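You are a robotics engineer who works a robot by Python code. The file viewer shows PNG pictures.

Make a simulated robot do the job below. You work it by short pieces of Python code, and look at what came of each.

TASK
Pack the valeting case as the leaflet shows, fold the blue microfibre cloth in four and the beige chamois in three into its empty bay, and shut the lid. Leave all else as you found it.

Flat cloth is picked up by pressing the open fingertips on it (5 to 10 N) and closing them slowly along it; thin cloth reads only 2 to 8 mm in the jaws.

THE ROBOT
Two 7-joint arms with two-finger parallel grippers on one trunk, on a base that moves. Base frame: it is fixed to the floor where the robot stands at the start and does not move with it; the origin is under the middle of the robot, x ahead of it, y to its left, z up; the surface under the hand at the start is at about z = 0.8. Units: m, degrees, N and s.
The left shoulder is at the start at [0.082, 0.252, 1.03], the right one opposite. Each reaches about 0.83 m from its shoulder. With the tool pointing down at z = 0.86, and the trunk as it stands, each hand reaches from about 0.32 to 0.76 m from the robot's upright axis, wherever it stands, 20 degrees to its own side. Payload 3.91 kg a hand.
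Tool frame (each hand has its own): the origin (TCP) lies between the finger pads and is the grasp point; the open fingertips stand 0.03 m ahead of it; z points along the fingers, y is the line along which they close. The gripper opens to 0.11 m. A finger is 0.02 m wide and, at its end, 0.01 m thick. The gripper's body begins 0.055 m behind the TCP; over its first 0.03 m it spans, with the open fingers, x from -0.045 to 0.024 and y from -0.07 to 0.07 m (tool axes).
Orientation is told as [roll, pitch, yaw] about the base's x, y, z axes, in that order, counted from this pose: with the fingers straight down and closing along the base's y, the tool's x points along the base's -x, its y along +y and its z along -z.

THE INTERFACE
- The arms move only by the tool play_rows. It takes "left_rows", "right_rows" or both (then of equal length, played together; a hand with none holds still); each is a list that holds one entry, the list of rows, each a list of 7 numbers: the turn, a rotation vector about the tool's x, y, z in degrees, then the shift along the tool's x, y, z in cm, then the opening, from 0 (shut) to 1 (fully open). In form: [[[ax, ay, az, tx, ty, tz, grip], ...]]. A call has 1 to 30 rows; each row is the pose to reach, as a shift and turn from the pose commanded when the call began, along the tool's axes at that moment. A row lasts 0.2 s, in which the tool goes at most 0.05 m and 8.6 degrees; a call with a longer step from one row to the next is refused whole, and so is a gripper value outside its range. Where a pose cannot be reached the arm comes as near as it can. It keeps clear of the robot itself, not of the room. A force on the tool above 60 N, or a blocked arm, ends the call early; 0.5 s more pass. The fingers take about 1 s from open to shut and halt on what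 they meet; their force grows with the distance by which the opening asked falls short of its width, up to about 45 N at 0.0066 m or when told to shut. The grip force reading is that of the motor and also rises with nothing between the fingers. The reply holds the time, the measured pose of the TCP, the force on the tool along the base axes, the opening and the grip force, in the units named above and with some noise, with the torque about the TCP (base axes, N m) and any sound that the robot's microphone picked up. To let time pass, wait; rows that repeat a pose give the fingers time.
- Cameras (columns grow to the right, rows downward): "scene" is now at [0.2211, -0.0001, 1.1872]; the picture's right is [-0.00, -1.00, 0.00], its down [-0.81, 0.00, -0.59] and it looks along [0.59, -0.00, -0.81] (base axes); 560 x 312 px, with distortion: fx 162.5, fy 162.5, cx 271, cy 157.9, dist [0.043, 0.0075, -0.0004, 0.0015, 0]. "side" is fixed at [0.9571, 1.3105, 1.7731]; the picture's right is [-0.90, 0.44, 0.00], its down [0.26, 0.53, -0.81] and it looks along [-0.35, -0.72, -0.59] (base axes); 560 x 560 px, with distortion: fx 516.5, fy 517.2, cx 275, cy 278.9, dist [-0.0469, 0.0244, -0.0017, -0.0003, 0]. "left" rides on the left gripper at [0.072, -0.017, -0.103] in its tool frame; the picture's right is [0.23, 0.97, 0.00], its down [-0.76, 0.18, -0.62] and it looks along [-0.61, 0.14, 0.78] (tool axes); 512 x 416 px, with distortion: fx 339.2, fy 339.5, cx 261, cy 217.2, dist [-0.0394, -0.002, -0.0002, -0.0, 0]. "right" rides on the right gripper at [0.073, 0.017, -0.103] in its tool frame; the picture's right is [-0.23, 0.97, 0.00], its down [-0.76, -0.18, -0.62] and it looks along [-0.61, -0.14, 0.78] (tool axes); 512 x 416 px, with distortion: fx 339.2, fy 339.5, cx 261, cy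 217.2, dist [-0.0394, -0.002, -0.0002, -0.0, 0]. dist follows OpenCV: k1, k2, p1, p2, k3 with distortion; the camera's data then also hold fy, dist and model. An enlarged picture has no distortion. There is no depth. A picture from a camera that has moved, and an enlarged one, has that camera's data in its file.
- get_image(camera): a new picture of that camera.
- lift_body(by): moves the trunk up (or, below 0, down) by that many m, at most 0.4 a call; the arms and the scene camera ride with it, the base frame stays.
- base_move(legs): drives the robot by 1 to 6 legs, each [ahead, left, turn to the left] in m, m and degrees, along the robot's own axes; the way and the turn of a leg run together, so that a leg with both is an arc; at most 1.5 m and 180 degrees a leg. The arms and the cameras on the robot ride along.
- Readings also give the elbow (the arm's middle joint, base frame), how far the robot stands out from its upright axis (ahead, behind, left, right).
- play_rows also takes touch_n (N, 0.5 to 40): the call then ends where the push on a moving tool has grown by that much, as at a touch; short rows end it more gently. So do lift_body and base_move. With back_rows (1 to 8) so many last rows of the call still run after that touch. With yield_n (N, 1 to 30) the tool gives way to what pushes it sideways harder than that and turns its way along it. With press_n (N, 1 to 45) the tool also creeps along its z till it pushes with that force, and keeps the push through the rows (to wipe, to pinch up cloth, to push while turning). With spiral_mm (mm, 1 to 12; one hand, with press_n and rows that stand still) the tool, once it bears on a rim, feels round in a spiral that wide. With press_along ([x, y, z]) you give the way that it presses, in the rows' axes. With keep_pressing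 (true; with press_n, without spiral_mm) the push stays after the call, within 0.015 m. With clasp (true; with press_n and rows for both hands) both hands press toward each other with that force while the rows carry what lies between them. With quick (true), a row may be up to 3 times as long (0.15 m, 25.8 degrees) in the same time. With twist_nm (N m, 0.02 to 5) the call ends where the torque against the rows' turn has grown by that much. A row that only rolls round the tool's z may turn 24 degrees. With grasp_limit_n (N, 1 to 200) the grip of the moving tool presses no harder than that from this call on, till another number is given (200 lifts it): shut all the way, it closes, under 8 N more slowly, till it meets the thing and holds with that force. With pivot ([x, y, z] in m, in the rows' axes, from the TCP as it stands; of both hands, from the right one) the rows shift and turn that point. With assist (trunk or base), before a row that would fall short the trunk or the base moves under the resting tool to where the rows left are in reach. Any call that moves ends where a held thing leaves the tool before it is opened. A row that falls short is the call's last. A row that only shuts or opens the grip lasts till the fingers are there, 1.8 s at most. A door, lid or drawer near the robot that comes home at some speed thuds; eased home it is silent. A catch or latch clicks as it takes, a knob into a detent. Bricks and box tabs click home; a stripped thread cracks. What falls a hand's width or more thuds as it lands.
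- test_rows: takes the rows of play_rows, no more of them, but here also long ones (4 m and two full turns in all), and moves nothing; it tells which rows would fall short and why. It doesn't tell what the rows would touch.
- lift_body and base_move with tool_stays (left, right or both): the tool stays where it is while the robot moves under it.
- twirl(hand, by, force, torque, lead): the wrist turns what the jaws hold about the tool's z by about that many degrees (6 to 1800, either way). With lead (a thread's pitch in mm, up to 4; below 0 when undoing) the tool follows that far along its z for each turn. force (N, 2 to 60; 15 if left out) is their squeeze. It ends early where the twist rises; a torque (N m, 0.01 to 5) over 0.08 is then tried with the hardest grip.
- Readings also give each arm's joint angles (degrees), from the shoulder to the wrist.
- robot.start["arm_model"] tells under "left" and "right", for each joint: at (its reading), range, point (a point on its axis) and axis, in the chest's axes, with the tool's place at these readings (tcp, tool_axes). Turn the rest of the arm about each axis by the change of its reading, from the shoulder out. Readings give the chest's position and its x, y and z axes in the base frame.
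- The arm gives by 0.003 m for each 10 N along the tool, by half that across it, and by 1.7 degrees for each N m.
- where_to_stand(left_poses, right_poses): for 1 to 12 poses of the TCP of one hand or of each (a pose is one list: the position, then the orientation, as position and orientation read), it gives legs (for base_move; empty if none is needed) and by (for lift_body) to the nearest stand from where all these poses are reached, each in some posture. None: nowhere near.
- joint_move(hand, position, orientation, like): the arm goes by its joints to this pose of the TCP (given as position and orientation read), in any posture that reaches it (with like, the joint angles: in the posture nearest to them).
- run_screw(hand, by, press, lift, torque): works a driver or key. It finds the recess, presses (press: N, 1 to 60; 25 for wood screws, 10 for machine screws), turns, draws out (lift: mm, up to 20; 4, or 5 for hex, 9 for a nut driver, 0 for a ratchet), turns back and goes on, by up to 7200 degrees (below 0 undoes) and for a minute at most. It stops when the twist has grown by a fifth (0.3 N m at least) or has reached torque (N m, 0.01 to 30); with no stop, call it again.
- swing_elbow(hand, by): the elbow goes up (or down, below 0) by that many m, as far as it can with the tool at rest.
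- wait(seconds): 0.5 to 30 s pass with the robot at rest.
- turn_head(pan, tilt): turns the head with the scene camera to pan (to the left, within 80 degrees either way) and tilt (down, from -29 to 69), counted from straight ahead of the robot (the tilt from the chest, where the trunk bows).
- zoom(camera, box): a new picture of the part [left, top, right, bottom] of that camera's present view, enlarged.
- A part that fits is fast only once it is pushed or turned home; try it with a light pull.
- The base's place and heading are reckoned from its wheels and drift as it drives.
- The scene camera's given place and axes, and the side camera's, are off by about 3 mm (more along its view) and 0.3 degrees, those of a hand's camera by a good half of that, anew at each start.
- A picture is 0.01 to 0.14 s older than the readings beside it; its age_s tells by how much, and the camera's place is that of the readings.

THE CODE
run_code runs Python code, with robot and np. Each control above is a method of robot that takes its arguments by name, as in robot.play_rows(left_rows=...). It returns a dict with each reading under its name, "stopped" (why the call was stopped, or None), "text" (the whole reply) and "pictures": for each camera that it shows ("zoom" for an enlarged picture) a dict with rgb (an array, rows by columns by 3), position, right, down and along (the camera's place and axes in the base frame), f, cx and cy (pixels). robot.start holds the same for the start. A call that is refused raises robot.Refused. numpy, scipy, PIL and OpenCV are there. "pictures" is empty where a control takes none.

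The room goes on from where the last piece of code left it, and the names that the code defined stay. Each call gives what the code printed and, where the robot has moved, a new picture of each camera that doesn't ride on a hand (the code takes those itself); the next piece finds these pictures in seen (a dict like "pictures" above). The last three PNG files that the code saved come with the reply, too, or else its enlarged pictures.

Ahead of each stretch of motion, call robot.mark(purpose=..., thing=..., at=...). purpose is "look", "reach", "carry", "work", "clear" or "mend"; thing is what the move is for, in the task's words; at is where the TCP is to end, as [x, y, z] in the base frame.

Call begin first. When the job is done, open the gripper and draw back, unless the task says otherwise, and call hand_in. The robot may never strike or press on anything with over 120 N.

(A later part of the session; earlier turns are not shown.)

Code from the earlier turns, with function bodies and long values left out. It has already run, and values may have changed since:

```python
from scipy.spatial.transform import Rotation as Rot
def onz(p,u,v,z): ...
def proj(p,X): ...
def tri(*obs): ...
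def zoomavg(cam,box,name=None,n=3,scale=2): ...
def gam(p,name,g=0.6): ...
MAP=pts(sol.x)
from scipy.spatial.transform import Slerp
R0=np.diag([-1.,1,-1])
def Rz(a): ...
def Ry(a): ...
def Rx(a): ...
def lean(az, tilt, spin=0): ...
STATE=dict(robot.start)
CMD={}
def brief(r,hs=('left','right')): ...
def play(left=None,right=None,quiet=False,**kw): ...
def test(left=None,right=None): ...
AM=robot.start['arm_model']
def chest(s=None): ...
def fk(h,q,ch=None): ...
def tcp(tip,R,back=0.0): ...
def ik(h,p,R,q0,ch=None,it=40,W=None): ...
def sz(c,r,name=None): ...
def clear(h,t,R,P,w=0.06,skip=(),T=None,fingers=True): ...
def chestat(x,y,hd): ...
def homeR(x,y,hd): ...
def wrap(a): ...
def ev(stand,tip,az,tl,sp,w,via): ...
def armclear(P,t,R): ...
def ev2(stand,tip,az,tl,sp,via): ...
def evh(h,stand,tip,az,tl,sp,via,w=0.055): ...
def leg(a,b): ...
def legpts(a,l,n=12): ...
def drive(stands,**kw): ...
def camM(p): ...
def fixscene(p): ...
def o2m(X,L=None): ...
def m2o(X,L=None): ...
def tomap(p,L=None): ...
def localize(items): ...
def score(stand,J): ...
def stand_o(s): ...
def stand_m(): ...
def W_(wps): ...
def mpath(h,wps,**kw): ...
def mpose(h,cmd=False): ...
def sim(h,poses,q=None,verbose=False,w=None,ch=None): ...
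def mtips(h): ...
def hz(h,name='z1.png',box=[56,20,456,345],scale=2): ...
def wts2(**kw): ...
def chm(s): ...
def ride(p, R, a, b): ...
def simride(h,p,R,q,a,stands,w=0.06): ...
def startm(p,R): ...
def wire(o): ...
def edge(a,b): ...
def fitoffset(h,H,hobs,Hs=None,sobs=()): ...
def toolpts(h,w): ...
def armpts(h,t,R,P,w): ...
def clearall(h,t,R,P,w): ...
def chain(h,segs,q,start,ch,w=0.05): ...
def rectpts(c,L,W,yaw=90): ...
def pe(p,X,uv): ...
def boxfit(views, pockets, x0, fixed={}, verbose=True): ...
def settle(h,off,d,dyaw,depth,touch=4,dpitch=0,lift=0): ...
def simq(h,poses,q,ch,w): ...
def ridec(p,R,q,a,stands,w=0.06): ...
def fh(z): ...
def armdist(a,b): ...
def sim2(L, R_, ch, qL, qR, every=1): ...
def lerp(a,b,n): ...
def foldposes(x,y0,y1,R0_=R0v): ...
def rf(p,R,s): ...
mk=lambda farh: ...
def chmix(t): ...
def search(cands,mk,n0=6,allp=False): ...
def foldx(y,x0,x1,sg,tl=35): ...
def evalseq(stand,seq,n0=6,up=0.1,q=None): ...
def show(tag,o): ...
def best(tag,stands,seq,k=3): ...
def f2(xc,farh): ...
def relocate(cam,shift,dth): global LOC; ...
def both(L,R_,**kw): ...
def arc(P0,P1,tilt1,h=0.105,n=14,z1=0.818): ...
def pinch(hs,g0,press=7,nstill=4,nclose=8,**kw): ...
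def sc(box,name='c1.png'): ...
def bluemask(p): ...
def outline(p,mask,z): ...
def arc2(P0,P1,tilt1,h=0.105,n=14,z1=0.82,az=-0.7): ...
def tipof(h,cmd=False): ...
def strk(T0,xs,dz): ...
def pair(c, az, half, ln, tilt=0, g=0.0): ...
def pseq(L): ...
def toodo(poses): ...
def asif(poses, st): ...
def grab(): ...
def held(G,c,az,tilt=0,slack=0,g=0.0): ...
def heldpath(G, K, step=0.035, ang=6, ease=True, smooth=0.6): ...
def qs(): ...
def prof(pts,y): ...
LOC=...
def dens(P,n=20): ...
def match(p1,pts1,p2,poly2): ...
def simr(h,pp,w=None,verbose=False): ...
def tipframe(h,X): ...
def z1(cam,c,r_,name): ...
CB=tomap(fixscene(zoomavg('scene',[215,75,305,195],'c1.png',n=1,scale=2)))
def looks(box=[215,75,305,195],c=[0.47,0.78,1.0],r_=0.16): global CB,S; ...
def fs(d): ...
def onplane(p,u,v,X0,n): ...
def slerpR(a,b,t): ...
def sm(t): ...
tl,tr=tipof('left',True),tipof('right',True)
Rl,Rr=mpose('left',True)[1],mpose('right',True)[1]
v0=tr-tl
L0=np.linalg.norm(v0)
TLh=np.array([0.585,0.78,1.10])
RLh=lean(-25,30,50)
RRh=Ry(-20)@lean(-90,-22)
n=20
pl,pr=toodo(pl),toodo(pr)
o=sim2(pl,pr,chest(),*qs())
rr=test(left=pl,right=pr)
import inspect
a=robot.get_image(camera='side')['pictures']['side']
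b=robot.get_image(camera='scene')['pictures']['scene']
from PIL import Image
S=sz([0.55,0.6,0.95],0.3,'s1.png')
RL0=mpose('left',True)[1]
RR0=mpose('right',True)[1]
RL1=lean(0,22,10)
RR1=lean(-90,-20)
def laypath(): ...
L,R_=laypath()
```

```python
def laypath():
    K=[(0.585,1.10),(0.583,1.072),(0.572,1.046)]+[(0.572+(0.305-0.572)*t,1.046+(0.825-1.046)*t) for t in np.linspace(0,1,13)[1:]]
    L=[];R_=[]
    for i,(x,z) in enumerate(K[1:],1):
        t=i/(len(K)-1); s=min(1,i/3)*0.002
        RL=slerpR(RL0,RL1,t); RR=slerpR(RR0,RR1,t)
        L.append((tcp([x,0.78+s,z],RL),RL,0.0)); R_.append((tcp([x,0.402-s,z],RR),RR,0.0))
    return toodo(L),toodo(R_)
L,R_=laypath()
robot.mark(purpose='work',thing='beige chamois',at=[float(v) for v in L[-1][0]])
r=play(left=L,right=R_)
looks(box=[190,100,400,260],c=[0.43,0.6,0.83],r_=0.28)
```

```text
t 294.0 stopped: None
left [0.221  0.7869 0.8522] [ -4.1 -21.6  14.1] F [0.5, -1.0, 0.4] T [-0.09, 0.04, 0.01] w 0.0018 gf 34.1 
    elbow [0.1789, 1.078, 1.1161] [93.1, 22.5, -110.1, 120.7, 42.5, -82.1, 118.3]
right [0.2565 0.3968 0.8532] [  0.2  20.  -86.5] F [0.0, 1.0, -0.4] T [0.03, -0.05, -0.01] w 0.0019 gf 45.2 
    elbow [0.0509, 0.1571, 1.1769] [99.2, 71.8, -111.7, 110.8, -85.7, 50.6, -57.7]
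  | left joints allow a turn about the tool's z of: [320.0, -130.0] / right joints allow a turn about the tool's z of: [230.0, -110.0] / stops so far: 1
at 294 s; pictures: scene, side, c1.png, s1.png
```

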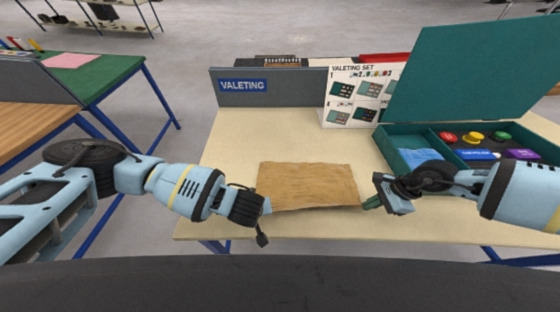

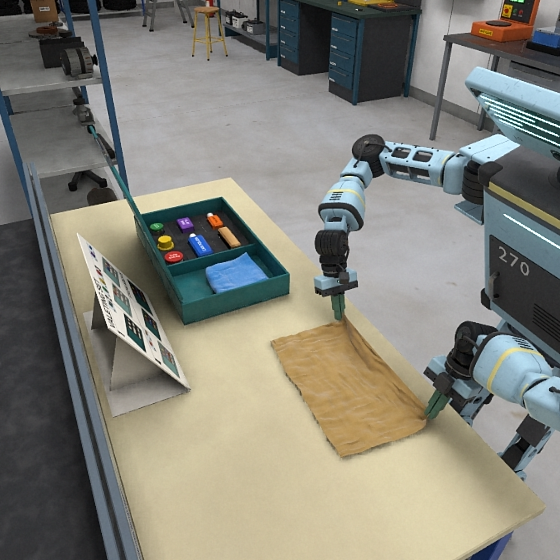

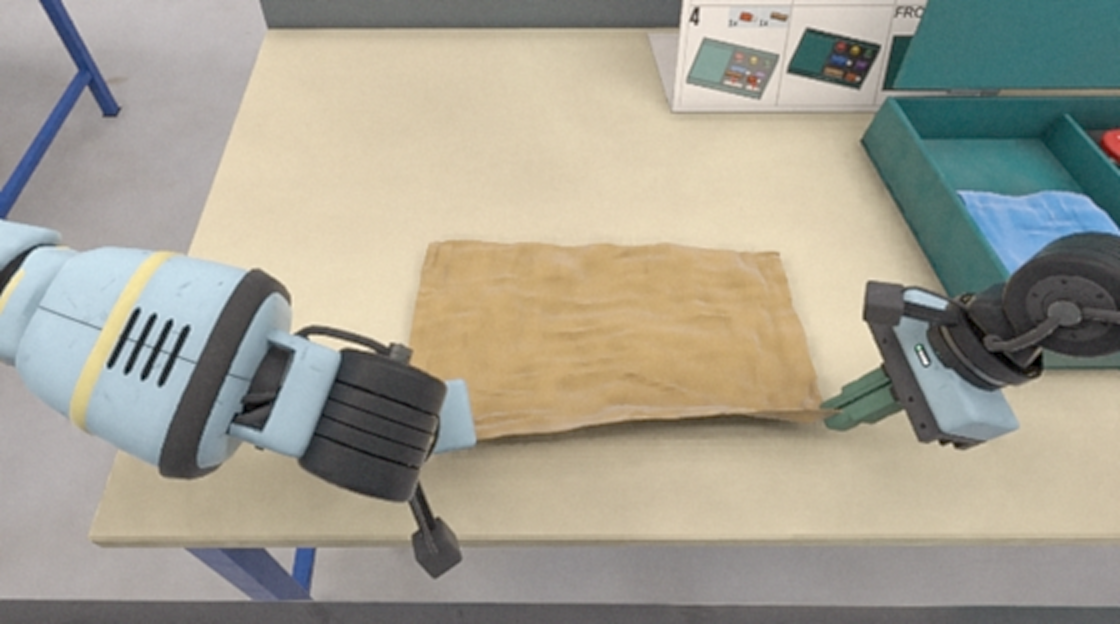

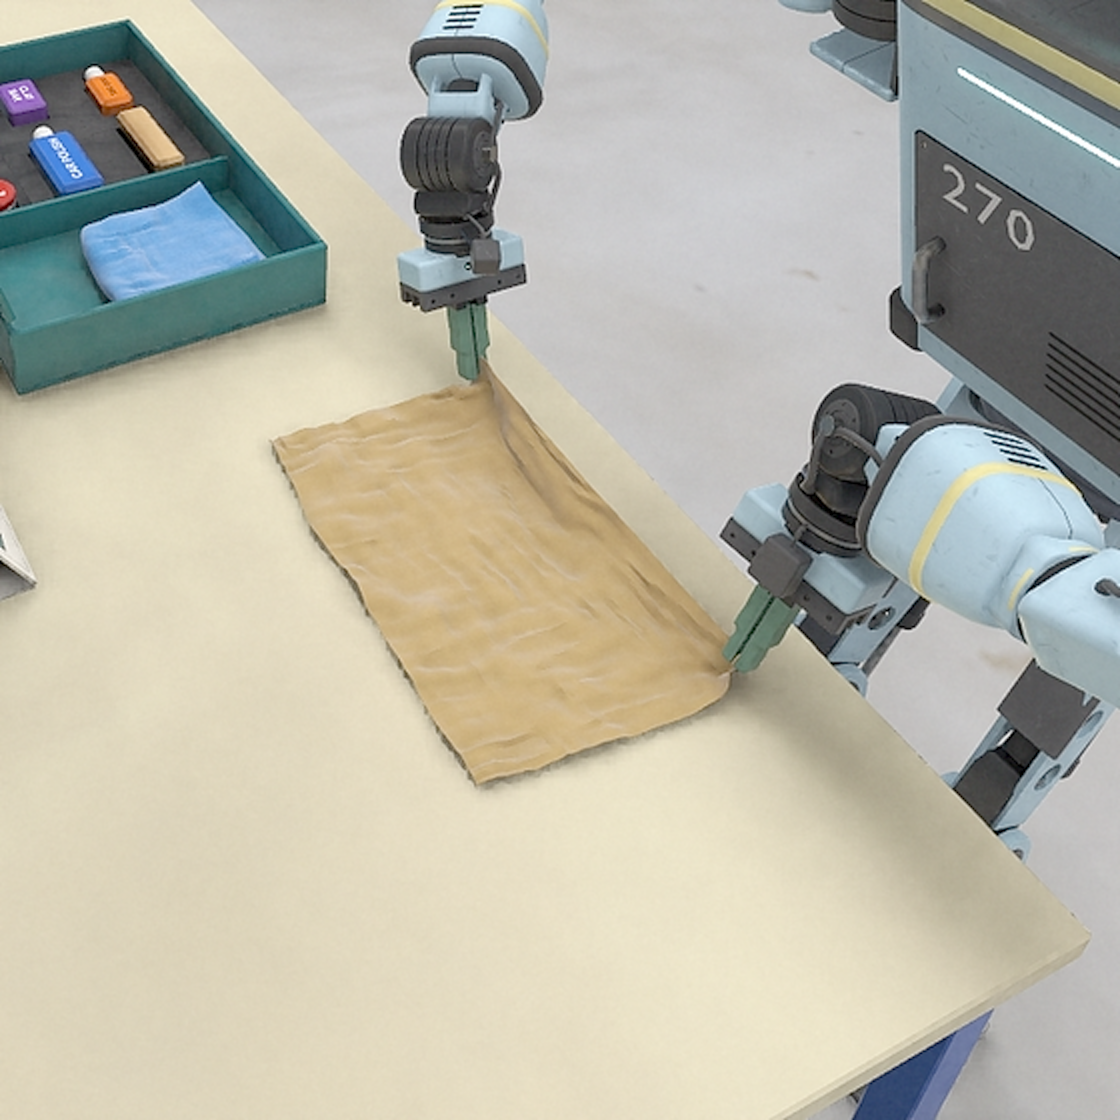

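```python
z=0.806
for nm,uc,us in(('B',(430,242),(476,783)),('C',(778,252),(272,439))):
    print(nm,onz(CB,*uc,z),onz(S,*us,z),tri((CB,*uc),(S,*us)))
print('D',tri((CB,838,411),(S,483,357)), 'A',onz(S,735,672,0.825))
print('edge',onz(S,722,697,0.81),onz(S,600,745,z),onz(CB,412,340,z),onz(CB,818,385,z),onz(S,440,390,z))
print(tipof('left'),tipof('right'))
P1=hz('left','z1.png'); 
S2=sz([0.42,0.78,0.81],0.16,'s2.png')
```

```text
B [0.5349 0.7735 0.806 ] [0.5412 0.7724 0.806 ] (array([0.539 , 0.7723, 0.8024]), [0.0019, 0.0019])
C [0.5192 0.3778 0.806 ] [0.5166 0.3746 0.806 ] (array([0.5178, 0.3783, 0.8085]), [0.0009, 0.0009])
D (array([0.3092, 0.4058, 0.8517]), [0.0008, 0.0008]) A [0.3176 0.7866 0.825 ]
edge [0.332  0.7927 0.81  ] [0.4401 0.7852 0.806 ] [0.4065 0.7867 0.806 ] [0.3557 0.3891 0.806 ] [0.3406 0.3837 0.806 ]
[0.3045 0.7818 0.8244] [0.305  0.4006 0.825 ]
at 294 s; pictures: z1.png, s2.png
```

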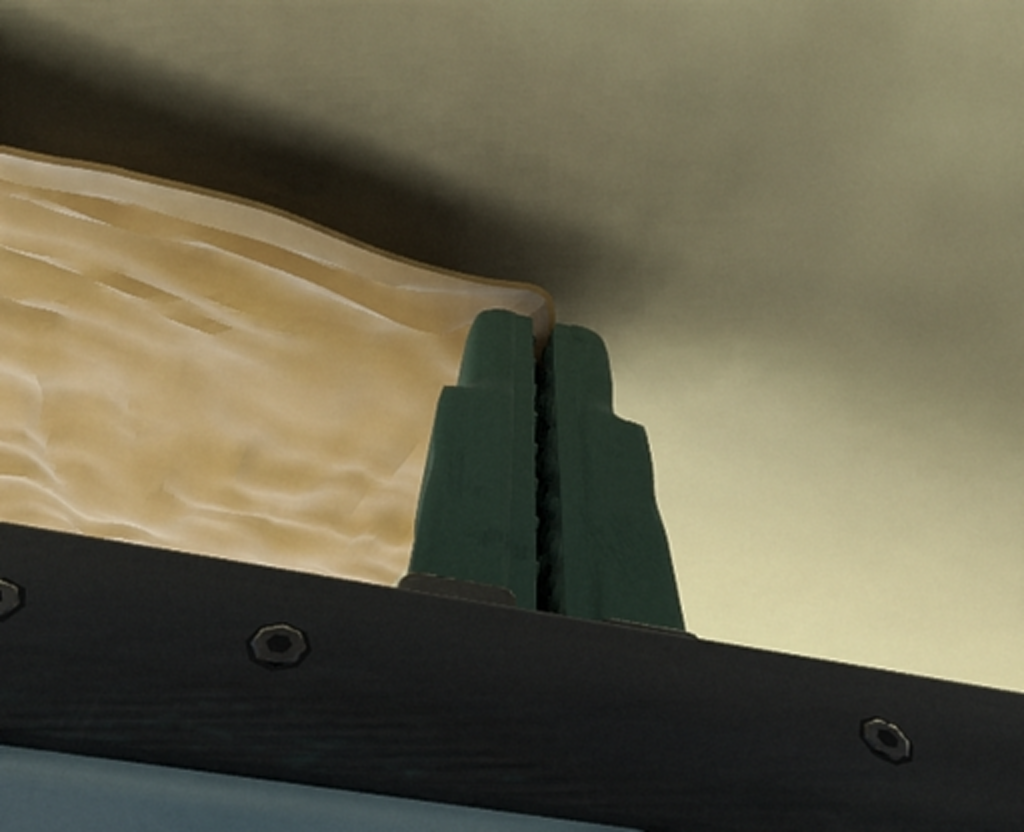

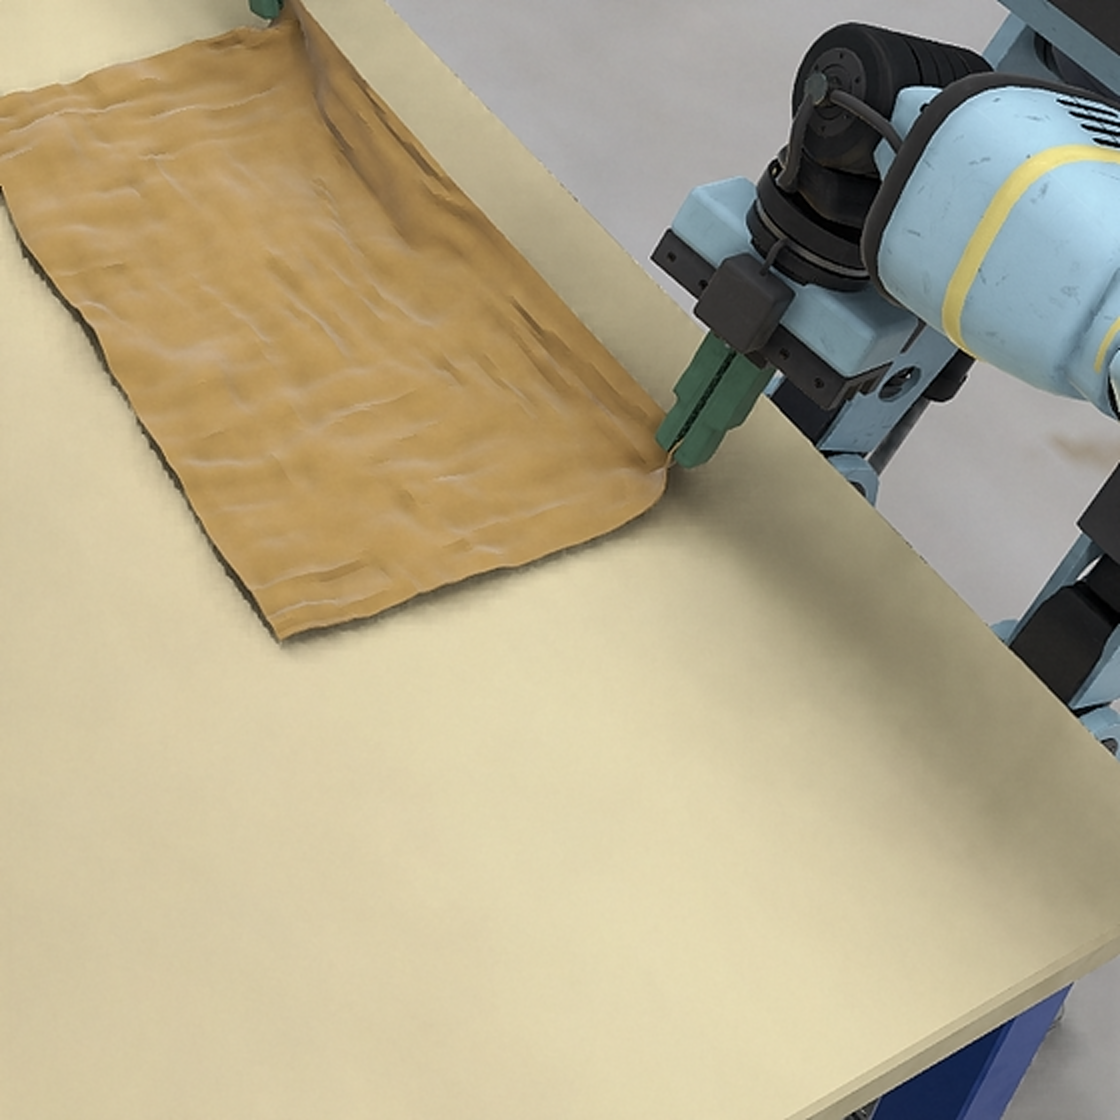

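```python
Bc=np.array([0.539,0.7725,0.801]); u=np.array([np.cos(np.radians(47)),np.sin(np.radians(47)),0])
cB=Bc-u*0.026; print(cB)
for tilt in(0,10,20):
    RB=lean(-43,tilt)
    Rr=mpose('right',True)[1]
    W=[(tcp([0.30,0.40,0.86],Rr),Rr,0.32),(tcp([0.42,0.58,0.88],slerpR(Rr,RB,.5)),slerpR(Rr,RB,.5),0.32),(tcp(cB+[0,0,0.05],RB),RB,0.32),(tcp(cB+[0,0,0.0],RB),RB,0.32)]
    pr=mpath('right',W); print(tilt); sim('right',pr)
    pl=[(CMD['left'][0],CMD['left'][1],0)]*len(pr)
    show('',sim2(pl,pr,chest(),*qs())); test(right=pr)
```

```text
[0.5213 0.7535 0.801 ]
0
sim 14 rows: clear ((0.085, 'housing', 'table'), 13) joint margin (4, 2, 13) err 0.0123 max dq 20 end q [  90.  -19.  -90.   15. -100.   74. -102.]
 0.0123 (4, 'right', 2, 13) (0.082, 'wrist', 'upper', 13) [93, 22, -110, 121, 43, -82, 118] [90, -19, -90, 15, -100, 74, -102]
14 rows: right hand would fall short: row 13, 14 (row 13: the arm would meet the robot's body; short by 0.016 m and 1.0 degrees; the last pose is in reach with the trunk moved by -0.15 m; with assist the robot looks for a place from which the rows are in reach)
10
sim 14 rows: clear ((0.08, 'housing', 'table'), 13) joint margin (1, 2, 13) err 0.0017 max dq 17 end q [  89.  -22.  -96.   15. -106.   72.  -96.]
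 0.0017 (1, 'right', 2, 13) (0.065, 'wrist', 'upper', 13) [93, 22, -110, 121, 43, -82, 118] [89, -22, -96, 15, -106, 72, -96]
14 rows: right hand would fall short: row 14 (row 14: the arm would meet the robot's body; short by 0.019 m and 0.0 degrees; the last pose is in reach with the trunk moved by -0.1 m; with assist the robot looks for a place from which the rows are in reach)
20
sim 14 rows: clear ((0.072, 'housing', 'table'), 13) joint margin (2, 2, 13) err 0.0001 max dq 15 end q [  92.  -21. -115.   25. -101.   70.  -82.]
 0.0001 (2, 'right', 2, 13) (0.062, 'wrist', 'fore', 13) [93, 22, -110, 121, 43, -82, 118] [92, -21, -115, 25, -101, 70, -82]
14 rows: right hand would fall short: row 14 (row 14: the arm would meet the robot's body; short by 0.019 m and 0.0 degrees; the last pose is in reach with the trunk moved by -0.1 m; with assist the robot looks for a place from which the rows are in reach)
at 294 s; pictures: scene, side
```

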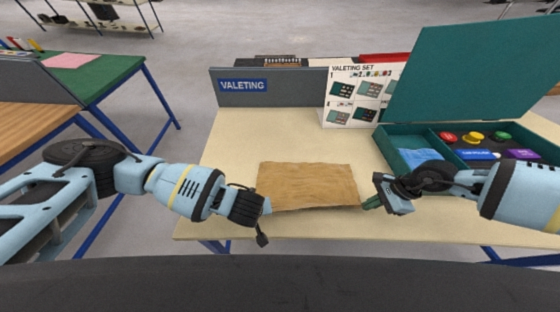

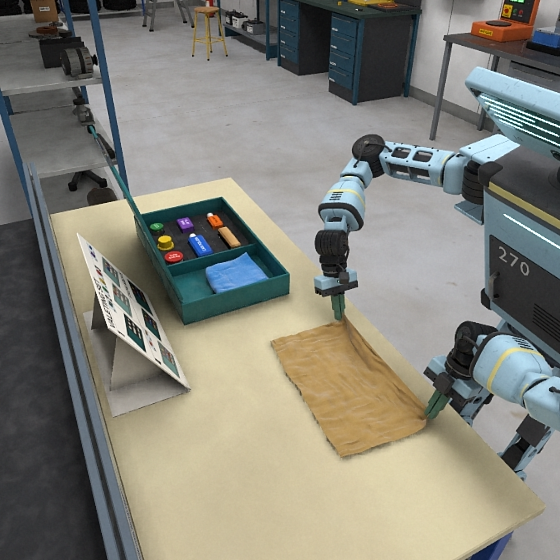

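```python
def ori(tx,ty,yaw): return Rx(tx)@Ry(-ty)@Rz(yaw)@R0     # tx: fingers toward +y, ty: fingers toward +x
def keyseq(K,n=4):
    # K: list of (tipL,oriL,tipR,oriR)
    out={'left':[],'right':[]}
    for a,b in zip(K,K[1:]):
        for t in np.linspace(0,1,n+1)[1:]:
            for h,i in(('left',0),('right',2)):
                R=slerpR(ori(*a[i+1]),ori(*b[i+1]),t); out[h].append((tcp(np.array(a[i])*(1-t)+np.array(b[i])*t,R),R,0.0))
    return out
def ev(st,seq,q):
    ch=chestat(*st); q={'left':np.array(q[0],float),'right':np.array(q[1],float)}; o=dict(err=0,mg=(999,),aa=(9,),cl=(9,),j2=999)
    for i in range(len(seq['left'])):
        A={}
        for h in q:
            p,R,g=seq[h][i]; q[h],e,P=ik(h,p,R,q[h],ch); lim=np.array(AM[h]['range']); m=np.minimum(q[h]-lim[:,0],lim[:,1]-q[h])
            o['err']=max(o['err'],round(e,4))
            if m.min()<o['mg'][0]: o['mg']=(round(float(m.min())),h,int(m.argmin())+1,i)
            A[h]=armpts(h,p,R,P,0.02); c=clear(h,p,R,P,0.02)
            if c[0]<o['cl'][0]: o['cl']=c+(h,i)
        d=armdist(A['left'],A['right'])
        if d[0]<o['aa'][0]: o['aa']=d+(i,)
    o['q']=(q['left'],q['right']); return o
xl,xr=0.42,0.63
def zkeys(hiL=(0,55,0),hiR=(45,25,0),loL=(0,20,0),loR=(15,5,0)):
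    def mix(a,b,t): return tuple(np.array(a)*(1-t)+np.array(b)*t)
    K=[]
    for y,z,t in((0.02,1.29,0),(0.02,1.215,0.15),(0.165,1.085,0.45),(0.015,0.955,0.8),(0.155,0.84,1)):
        K.append(([xl,y,z],mix(hiL,loL,t),[xr,y,z-0.02*(1-t)],mix(hiR,loR,t)))
    return K
qL0=[113.9,19.9,-84.6,74,78,-72.3,80.9]; qR0=[118.4,44,-93.2,61.1,-69,72.4,-78.9]
def startq(st,K):
    ch=chestat(*st); out=[]
    for h,q0,i in(('left',qL0,0),('right',qR0,2)):
        t,R,_=fk(h,q0,ch); R1=ori(*K[0][i+1]); q=np.array(q0,float)
        for p_,R_,g in lerp((t,R),(tcp(K[0][i],R1),R1),6): q,e,P=ik(h,p_,R_,q,ch)
        out.append(q)
    return out
K=zkeys()
for st in[(0.06,-0.24,35),(0.06,-0.15,35),(0.06,-0.08,30),(0.06,-0.15,25),(0.02,-0.15,35),(0.02,-0.08,30),(0.06,-0.2,45),(0.1,-0.24,45),(0.02,-0.2,45),(0.06,0.0,20),(0.06,-0.05,40)]:
    o=ev(st,keyseq(K),startq(st,K)); print(st,o['err'],o['mg'],o['aa'],o['cl'],np.round(o['q'][0]).astype(int).tolist(),np.round(o['q'][1]).astype(int).tolist())
```

```text
(0.06, -0.24, 35) 0.0187 (13, 'right', 2, 15) (0.07, 'finger', 'cam', 0) (0.01, 'finger', 'wall_near', 'left', 15) [99, 35, -105, 100, 65, -55, 39] [96, -10, -101, 19, -83, 60, -116]
(0.06, -0.15, 35) 0.0001 (15, 'left', 4, 5) (0.07, 'finger', 'cam', 0) (0.01, 'finger', 'wall_near', 'left', 15) [101, 25, -110, 106, 59, -58, 57] [101, 13, -106, 58, -90, 55, -97]
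(0.06, -0.08, 30) 0.0001 (11, 'left', 4, 6) (0.07, 'finger', 'cam', 0) (0.01, 'finger', 'wall_near', 'left', 15) [103, 21, -113, 112, 54, -62, 74] [102, 18, -107, 69, -93, 54, -96]
(0.06, -0.15, 25) 0.0001 (7, 'left', 4, 5) (0.07, 'finger', 'cam', 0) (0.01, 'finger', 'wall_near', 'left', 15) [100, 38, -110, 116, 54, -61, 64] [97, -8, -103, 32, -85, 59, -114]
(0.02, -0.15, 35) 0.0001 (23, 'left', 4, 5) (0.07, 'finger', 'cam', 0) (0.01, 'finger', 'wall_near', 'left', 15) [101, 20, -108, 97, 63, -57, 52] [99, 10, -103, 44, -86, 57, -109]
(0.02, -0.08, 30) 0.0002 (20, 'left', 4, 7) (0.07, 'finger', 'cam', 0) (0.01, 'finger', 'wall_near', 'left', 15) [103, 18, -111, 103, 59, -60, 68] [100, 16, -105, 58, -88, 55, -107]
(0.06, -0.2, 45) 0.0001 (24, 'left', 4, 3) (0.07, 'finger', 'cam', 0) (0.01, 'finger', 'wall_near', 'left', 15) [100, 18, -107, 93, 68, -55, 39] [101, 21, -107, 60, -91, 54, -92]
(0.1, -0.24, 45) 0.0001 (17, 'left', 4, 3) (0.07, 'finger', 'cam', 0) (0.01, 'finger', 'wall_near', 'left', 15) [99, 27, -106, 99, 67, -55, 35] [101, 13, -107, 56, -91, 55, -89]
(0.02, -0.2, 45) 0.0001 (27, 'left', 2, 11) (0.07, 'finger', 'cam', 0) (0.01, 'finger', 'wall_near', 'left', 15) [100, 12, -106, 83, 72, -54, 34] [100, 18, -105, 49, -86, 56, -103]
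(0.06, 0.0, 20) 0.0001 (6, 'left', 4, 7) (0.07, 'finger', 'cam', 0) (0.01, 'finger', 'wall_near', 'left', 15) [105, 18, -117, 118, 51, -67, 93] [101, 17, -106, 72, -93, 55, -102]
(0.06, -0.05, 40) 0 (12, 'left', 2, 11) (0.07, 'finger', 'cam', 0) (0.01, 'finger', 'wall_near', 'left', 15) [105, 5, -114, 103, 59, -59, 70] [104, 39, -110, 89, -100, 52, -85]
at 294 s; pictures: none, as the robot has not moved
```

```python
s0=stand_m()
def arc(a,b,t):
    l=leg(a,b); th=np.radians(l[2])*t
    V=np.array([[np.sin(th),-(1-np.cos(th))],[1-np.cos(th),np.sin(th)]])/np.radians(l[2]) if abs(l[2])>1e-3 else np.eye(2)*t
    d=Rz(a[2])[:2,:2]@(V@np.array(l[:2])); return (a[0]+d[0],a[1]+d[1],a[2]+l[2]*t)
RB=lean(-43,0)
for s1 in[(0.0,0.56,35),(0.0,0.6,35),(-0.02,0.56,35),(0.02,0.54,35),(-0.02,0.6,30)]:
    q=np.array(STATE['left_joint angles']); pA,RA=mpose('left',True); mg=999
    for t in np.linspace(0,1,11)[1:]:
        q,e,P=ik('left',pA,RA,q,chestat(*arc(s0,s1,t))); lim=np.array(AM['left']['range']); mg=min(mg,np.minimum(q-lim[:,0],lim[:,1]-q).min())
    Rr=mpose('right',True)[1]; pr,Rr2=ride(tcp([0.30,0.40,0.87],Rr),Rr,s0,s1)
    seqR=lerp((pr,Rr2),(tcp(cB+[0,0,0.04],RB),RB),6)+[(tcp(cB,RB),RB,0.3)]
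    o=ev(s1,{'left':[(pA,RA,0)]*7,'right':seqR},(q,STATE['right_joint angles']))
    print(s1,'left mg',round(mg),np.round(q),'right rides to',np.round(pr,3),o['err'],o['mg'],o['aa'],o['cl'],np.round(o['q'][1]))
```

```text
(0.0, 0.56, 35) left mg 23 [  99.   20. -114.  119.   45.  -65.   89.] right rides to [0.502 0.509 0.898] 0.0002 (25, 'left', 4, 6) (0.133, 'darkbox', 'cam', 6) (0.085, 'housing', 'table', 'right', 6) [ 100.   23. -110.   76.  -92.   65.  -46.]
(0.0, 0.6, 35) left mg 23 [  97.   14. -113.  118.   44.  -69.   93.] right rides to [0.502 0.549 0.898] 0.0002 (26, 'left', 4, 6) (0.133, 'darkbox', 'cam', 6) (0.085, 'housing', 'table', 'right', 6) [ 101.   29. -111.   85.  -95.   65.  -44.]
(-0.02, 0.56, 35) left mg 23 [  99.   18. -113.  115.   47.  -64.   86.] right rides to [0.482 0.509 0.898] 0.0002 (29, 'left', 4, 6) (0.133, 'darkbox', 'cam', 4) (0.085, 'housing', 'table', 'right', 6) [ 100.   22. -110.   72.  -91.   66.  -51.]
(0.02, 0.54, 35) left mg 21 [ 100.   24. -116.  123.   43.  -64.   89.] right rides to [0.522 0.489 0.898] 0.0002 (21, 'left', 4, 0) (0.133, 'darkbox', 'cam', 6) (0.085, 'housing', 'table', 'right', 6) [ 100.   19. -110.   76.  -92.   66.  -44.]
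(-0.02, 0.6, 30) left mg 23 [  97.   17. -113.  118.   44.  -69.   95.] right rides to [0.475 0.506 0.898] 0.0002 (26, 'left', 4, 6) (0.133, 'darkbox', 'cam', 4) (0.085, 'housing', 'table', 'right', 6) [ 100.   21. -110.   74.  -91.   66.  -53.]
at 294 s; pictures: none, as the robot has not moved
```

```python
Rr=mpose('right',True)[1]
W=[(tcp([0.297,0.398,0.815],Rr),Rr,0.0)]
pr=mpath('right',W,n=2)+[(m2o(W[0][0]),Rz(-LOC[2])@Rr,0.32)]*2
pr+=toodo([(tcp(t,Rr),Rr,0.32) for t in([0.297,0.388,0.832],[0.30,0.385,0.858],[0.303,0.39,0.875])])
robot.mark(purpose='clear',thing='beige chamois',at=[float(v) for v in pr[-1][0]])
r=play(right=pr)
s1=(-0.01,0.57,35)
robot.mark(purpose='reach',thing='beige chamois',at=[float(v) for v in m2o(cB+[0,0,0.03])])
r=drive([stand_o(s1)],tool_stays='left'); brief(r)
print(stand_m(),tipof('left'),tipof('right'))
C0=fixscene(zoomavg('scene',[230,40,560,290],'c1.png',scale=2)); gam(C0,'c1.png',0.7)
S=sz([0.43,0.6,0.83],0.28,'s1.png')
```

```text
t 296.0 stopped: None
right [0.2559 0.3864 0.9039] [  0.3  20.  -86.5] F [0.3, -0.1, -0.3] T [0.02, 0.04, 0.0] w 0.0349 gf 0.0 
    elbow [0.0291, 0.1459, 1.19] [103.1, 76.5, -107.2, 114.5, -82.9, 58.4, -58.1]
  | right joints allow a turn about the tool's z of: [230.0, -110.0] / stops so far: 1
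[[0.021, -0.169, 35.504]] -> [-0.068, 0.5548, 38.6] None t 301.5
t 301.5 stopped: None
left [0.2207 0.787  0.8527] [ -4.1 -21.6  14.4] F [-0.2, 0.7, -0.4] T [-0.14, -0.05, -0.02] w 0.0018 gf 34.3 
    elbow [0.01, 1.035, 1.1381] [98.3, 17.3, -113.8, 116.8, 45.5, -65.2, 88.6]
right [0.4454 0.5306 0.9032] [  0.3  20.  -50.9] F [0.0, 0.0, -0.2] T [0.01, 0.0, 0.0] w 0.0349 gf 0.0 
    elbow [0.4011, 0.2031, 1.1888] [103.3, 76.6, -107.1, 114.7, -82.9, 58.5, -58.0]
  | stops so far: 1
(np.float64(-0.00932469849025476), np.float64(0.5679119518415365), np.float64(35.09621349138839)) [0.3042 0.782  0.8249] [0.4958 0.5208 0.875 ]
at 301 s; pictures: scene, side, c1.png, s1.png
```

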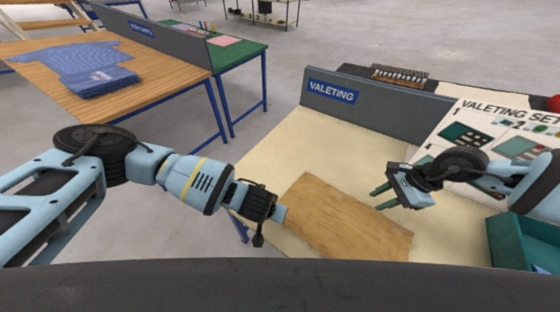

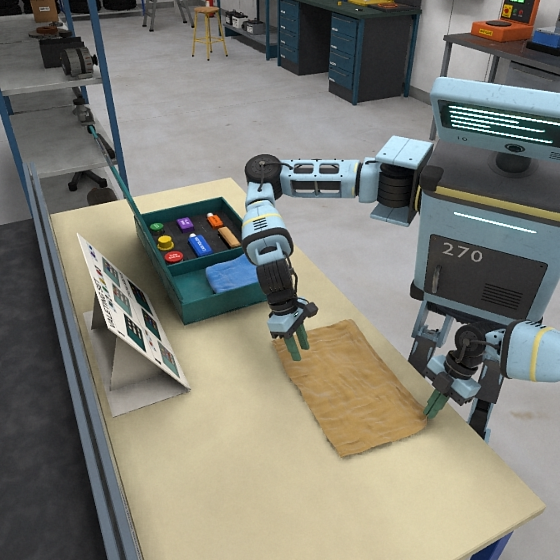

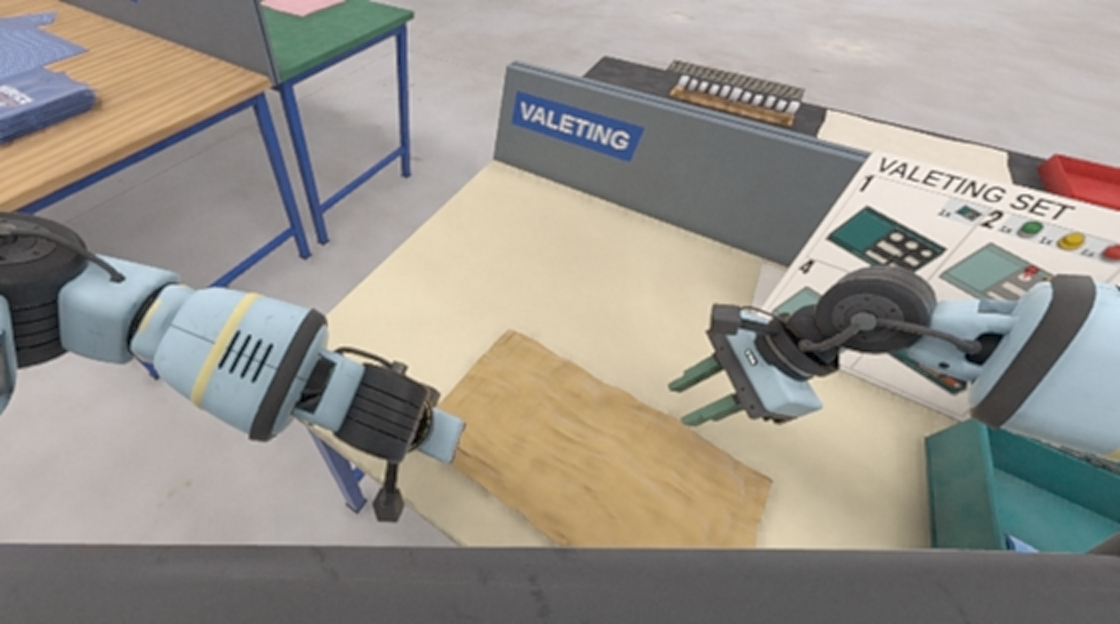

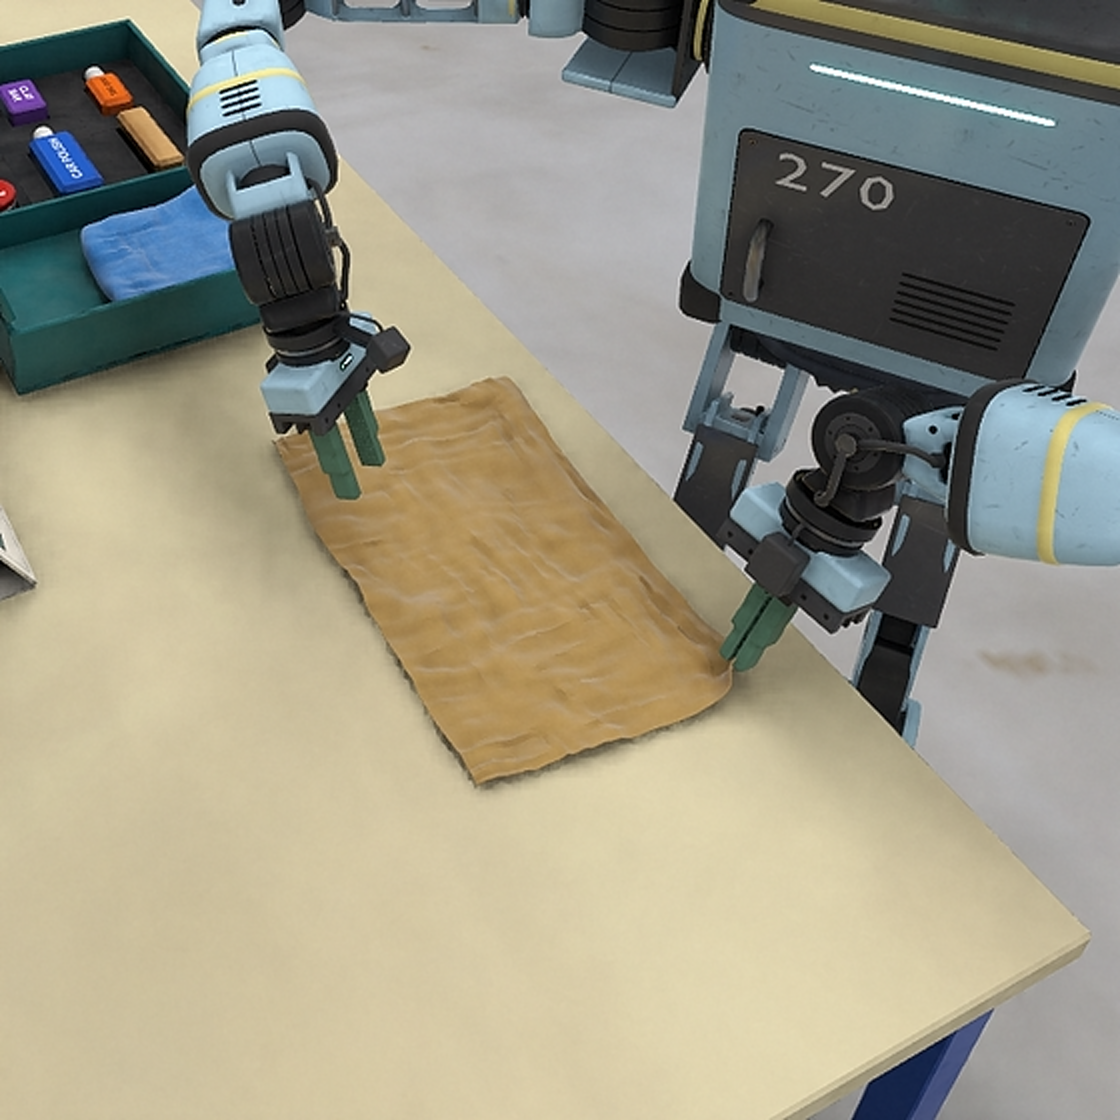

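```python
print({k:np.round(v,3).tolist() for k,v in MAP.items() if k.startswith(('c_','t_'))})
Cm=tomap(C0)
print('B',onz(Cm,510,330,0.806),'C',onz(Cm,772,481,0.806),'flt',onz(Cm,978,418,0.877), 'flb',onz(Cm,925,437,0.801),'tbl',onz(Cm,494,159,0.801))
print('D side',onz(S,512,377,0.806))
```

```text
{'c_nrt': [0.374, -0.344, 0.877], 'c_nlt': [0.374, 0.207, 0.877], 'c_flt': [0.706, 0.207, 0.877], 'c_frt': [0.707, -0.344, 0.877], 'c_nrb': [0.374, -0.347, 0.801], 'c_nlb': [0.374, 0.208, 0.801]}
B [0.5296 0.7748 0.806 ] C [0.5131 0.3817 0.806 ] flt [0.6999 0.2149 0.877 ] flb [0.7081 0.2122 0.801 ] tbl [0.9763 1.0542 0.801 ]
D side [0.2675 0.398  0.806 ]
at 301 s; pictures: none, as the robot has not moved
```

```python
LOC=np.array(LOC)+[0.004,-0.002,0]
RB=lean(-43,0)
pr=mpath('right',[(tcp(cB+[-0.006,-0.02,0.06],RB),RB,0.32),(tcp(cB+[-0.005,0,0.035],RB),RB,0.32)])
sim('right',pr)
robot.mark(purpose='reach',thing='beige chamois',at=[float(v) for v in m2o(cB+[0,0,0.03])])
r=play(right=pr)
P1=hz('right','z1.png'); S=sz([0.52,0.75,0.82],0.09,'s1.png')
```

```text
sim 8 rows: clear ((0.12, 'housing', 'table'), 7) joint margin (30, 4, 0) err 0.0 max dq 8 end q [ 103.   26. -108.   81.  -92.   69.  -45.]
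t 303.5 stopped: None
right [0.441  0.7742 0.8661] [ -0.3   0.  -39.6] F [0.6, 0.0, 0.1] T [0.0, 0.08, 0.0] w 0.0349 gf 0.0 
    elbow [0.4369, 0.4861, 1.1649] [102.1, 25.8, -107.1, 80.8, -92.5, 69.8, -45.4]
  | right joints allow a turn about the tool's z of: [220.0, -120.0] / stops so far: 1
at 303 s; pictures: scene, side, z1.png, s1.png
```

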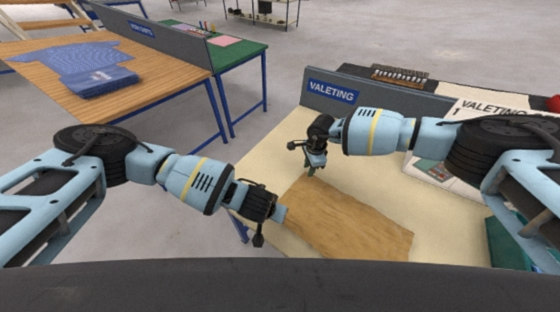

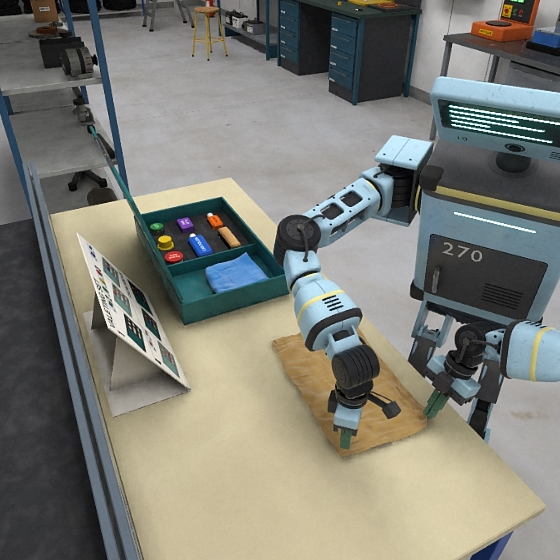

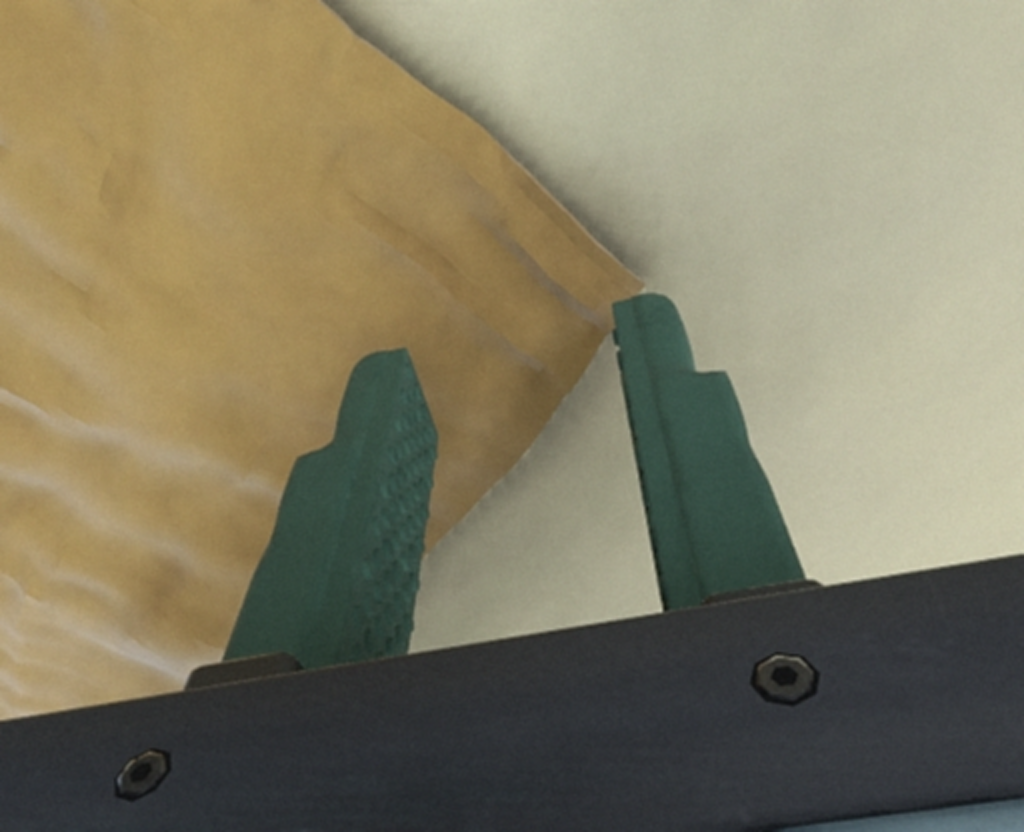

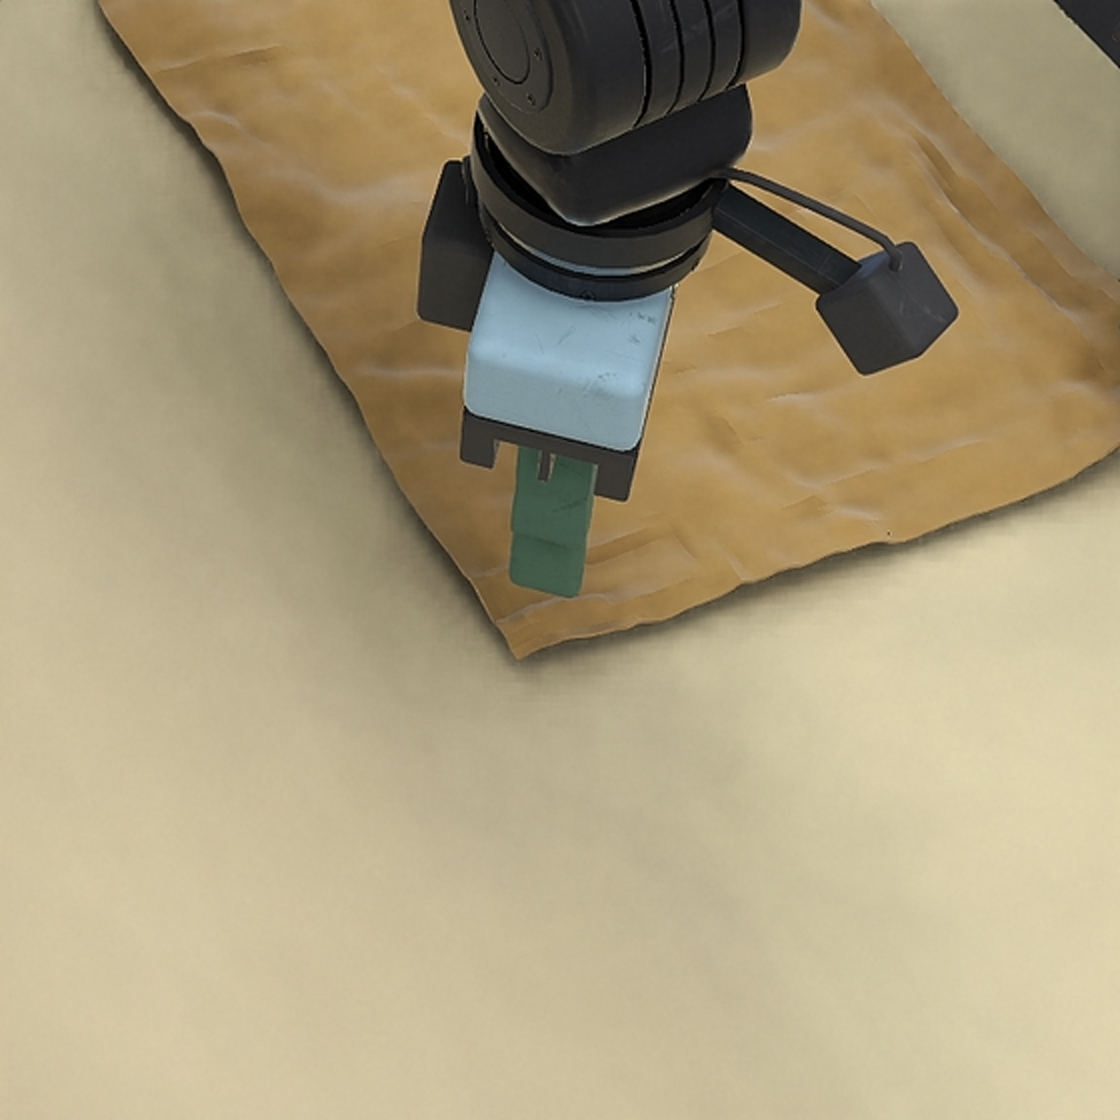

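```python
for z in(0.802,0.805,0.808):
    X=onz(P1,645,287,z); print(z,X,tipframe('right',X))
print(tri((P1,645,287),(S,517,659)))
for uv in((323,0),(520,462),(428,550)): X=onz(P1,*uv,0.805); print(X,tipframe('right',X))
print(tipof('right'), proj(P1,tipof('right')), proj(S,tipof('right')+0.0275*mpose('right')[1][:,1]))
```

```text
0.802 [0.5363 0.7697 0.802 ] [-0.0039  0.0257  0.034 ]
0.805 [0.5352 0.7706 0.805 ] [-0.0025  0.0256  0.031 ]
0.808 [0.5341 0.7715 0.808 ] [-0.0011  0.0255  0.028 ]
(array([0.5375, 0.7693, 0.798 ]), [0.0007, 0.0007])
[0.4581 0.7806 0.805 ] [ 0.0607 -0.0198  0.0312]
[0.5382 0.7193 0.805 ] [-0.0397 -0.0098  0.0312]
[0.5339 0.6825 0.805 ] [-0.0617 -0.0396  0.0313]
[0.516  0.7537 0.8361] [[520.3903 377.8098]] [[541.0539 586.9146]]
at 303 s; pictures: none, as the robot has not moved
```

```python
t0=tipof('right',True); t1=t0+RB[:,0]*(-0.003); t1[2]=0.806
pr=mpath('right',[(tcp(t1,RB),RB,0.32)],n=3)
r=play(right=pr,quiet=True)
robot.mark(purpose='work',thing='beige chamois',at=[float(v) for v in pr[-1][0]])
r=pinch(['right'],0.32,press=7,nstill=5,nclose=7)
print(tipof('right'))
P1=hz('right','z1.png'); S=sz([0.52,0.75,0.82],0.09,'s1.png')
```

```text
!! right off target by [-0.0004  0.0009 -0.0088]
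t 307.7 stopped: None
right [0.4431 0.7729 0.8272] [  0.2   0.  -39.5] F [-0.1, -0.2, 6.3] T [-0.04, 0.06, -0.02] w 0.0024 gf 44.6 
    elbow [0.432, 0.491, 1.143] [98.1, 24.5, -108.0, 77.2, -94.9, 66.2, -46.5]
  | right joints allow a turn about the tool's z of: [220.0, -120.0] / stops so far: 1
[0.5182 0.7524 0.7972]
at 308 s; pictures: scene, side, z1.png, s1.png
```

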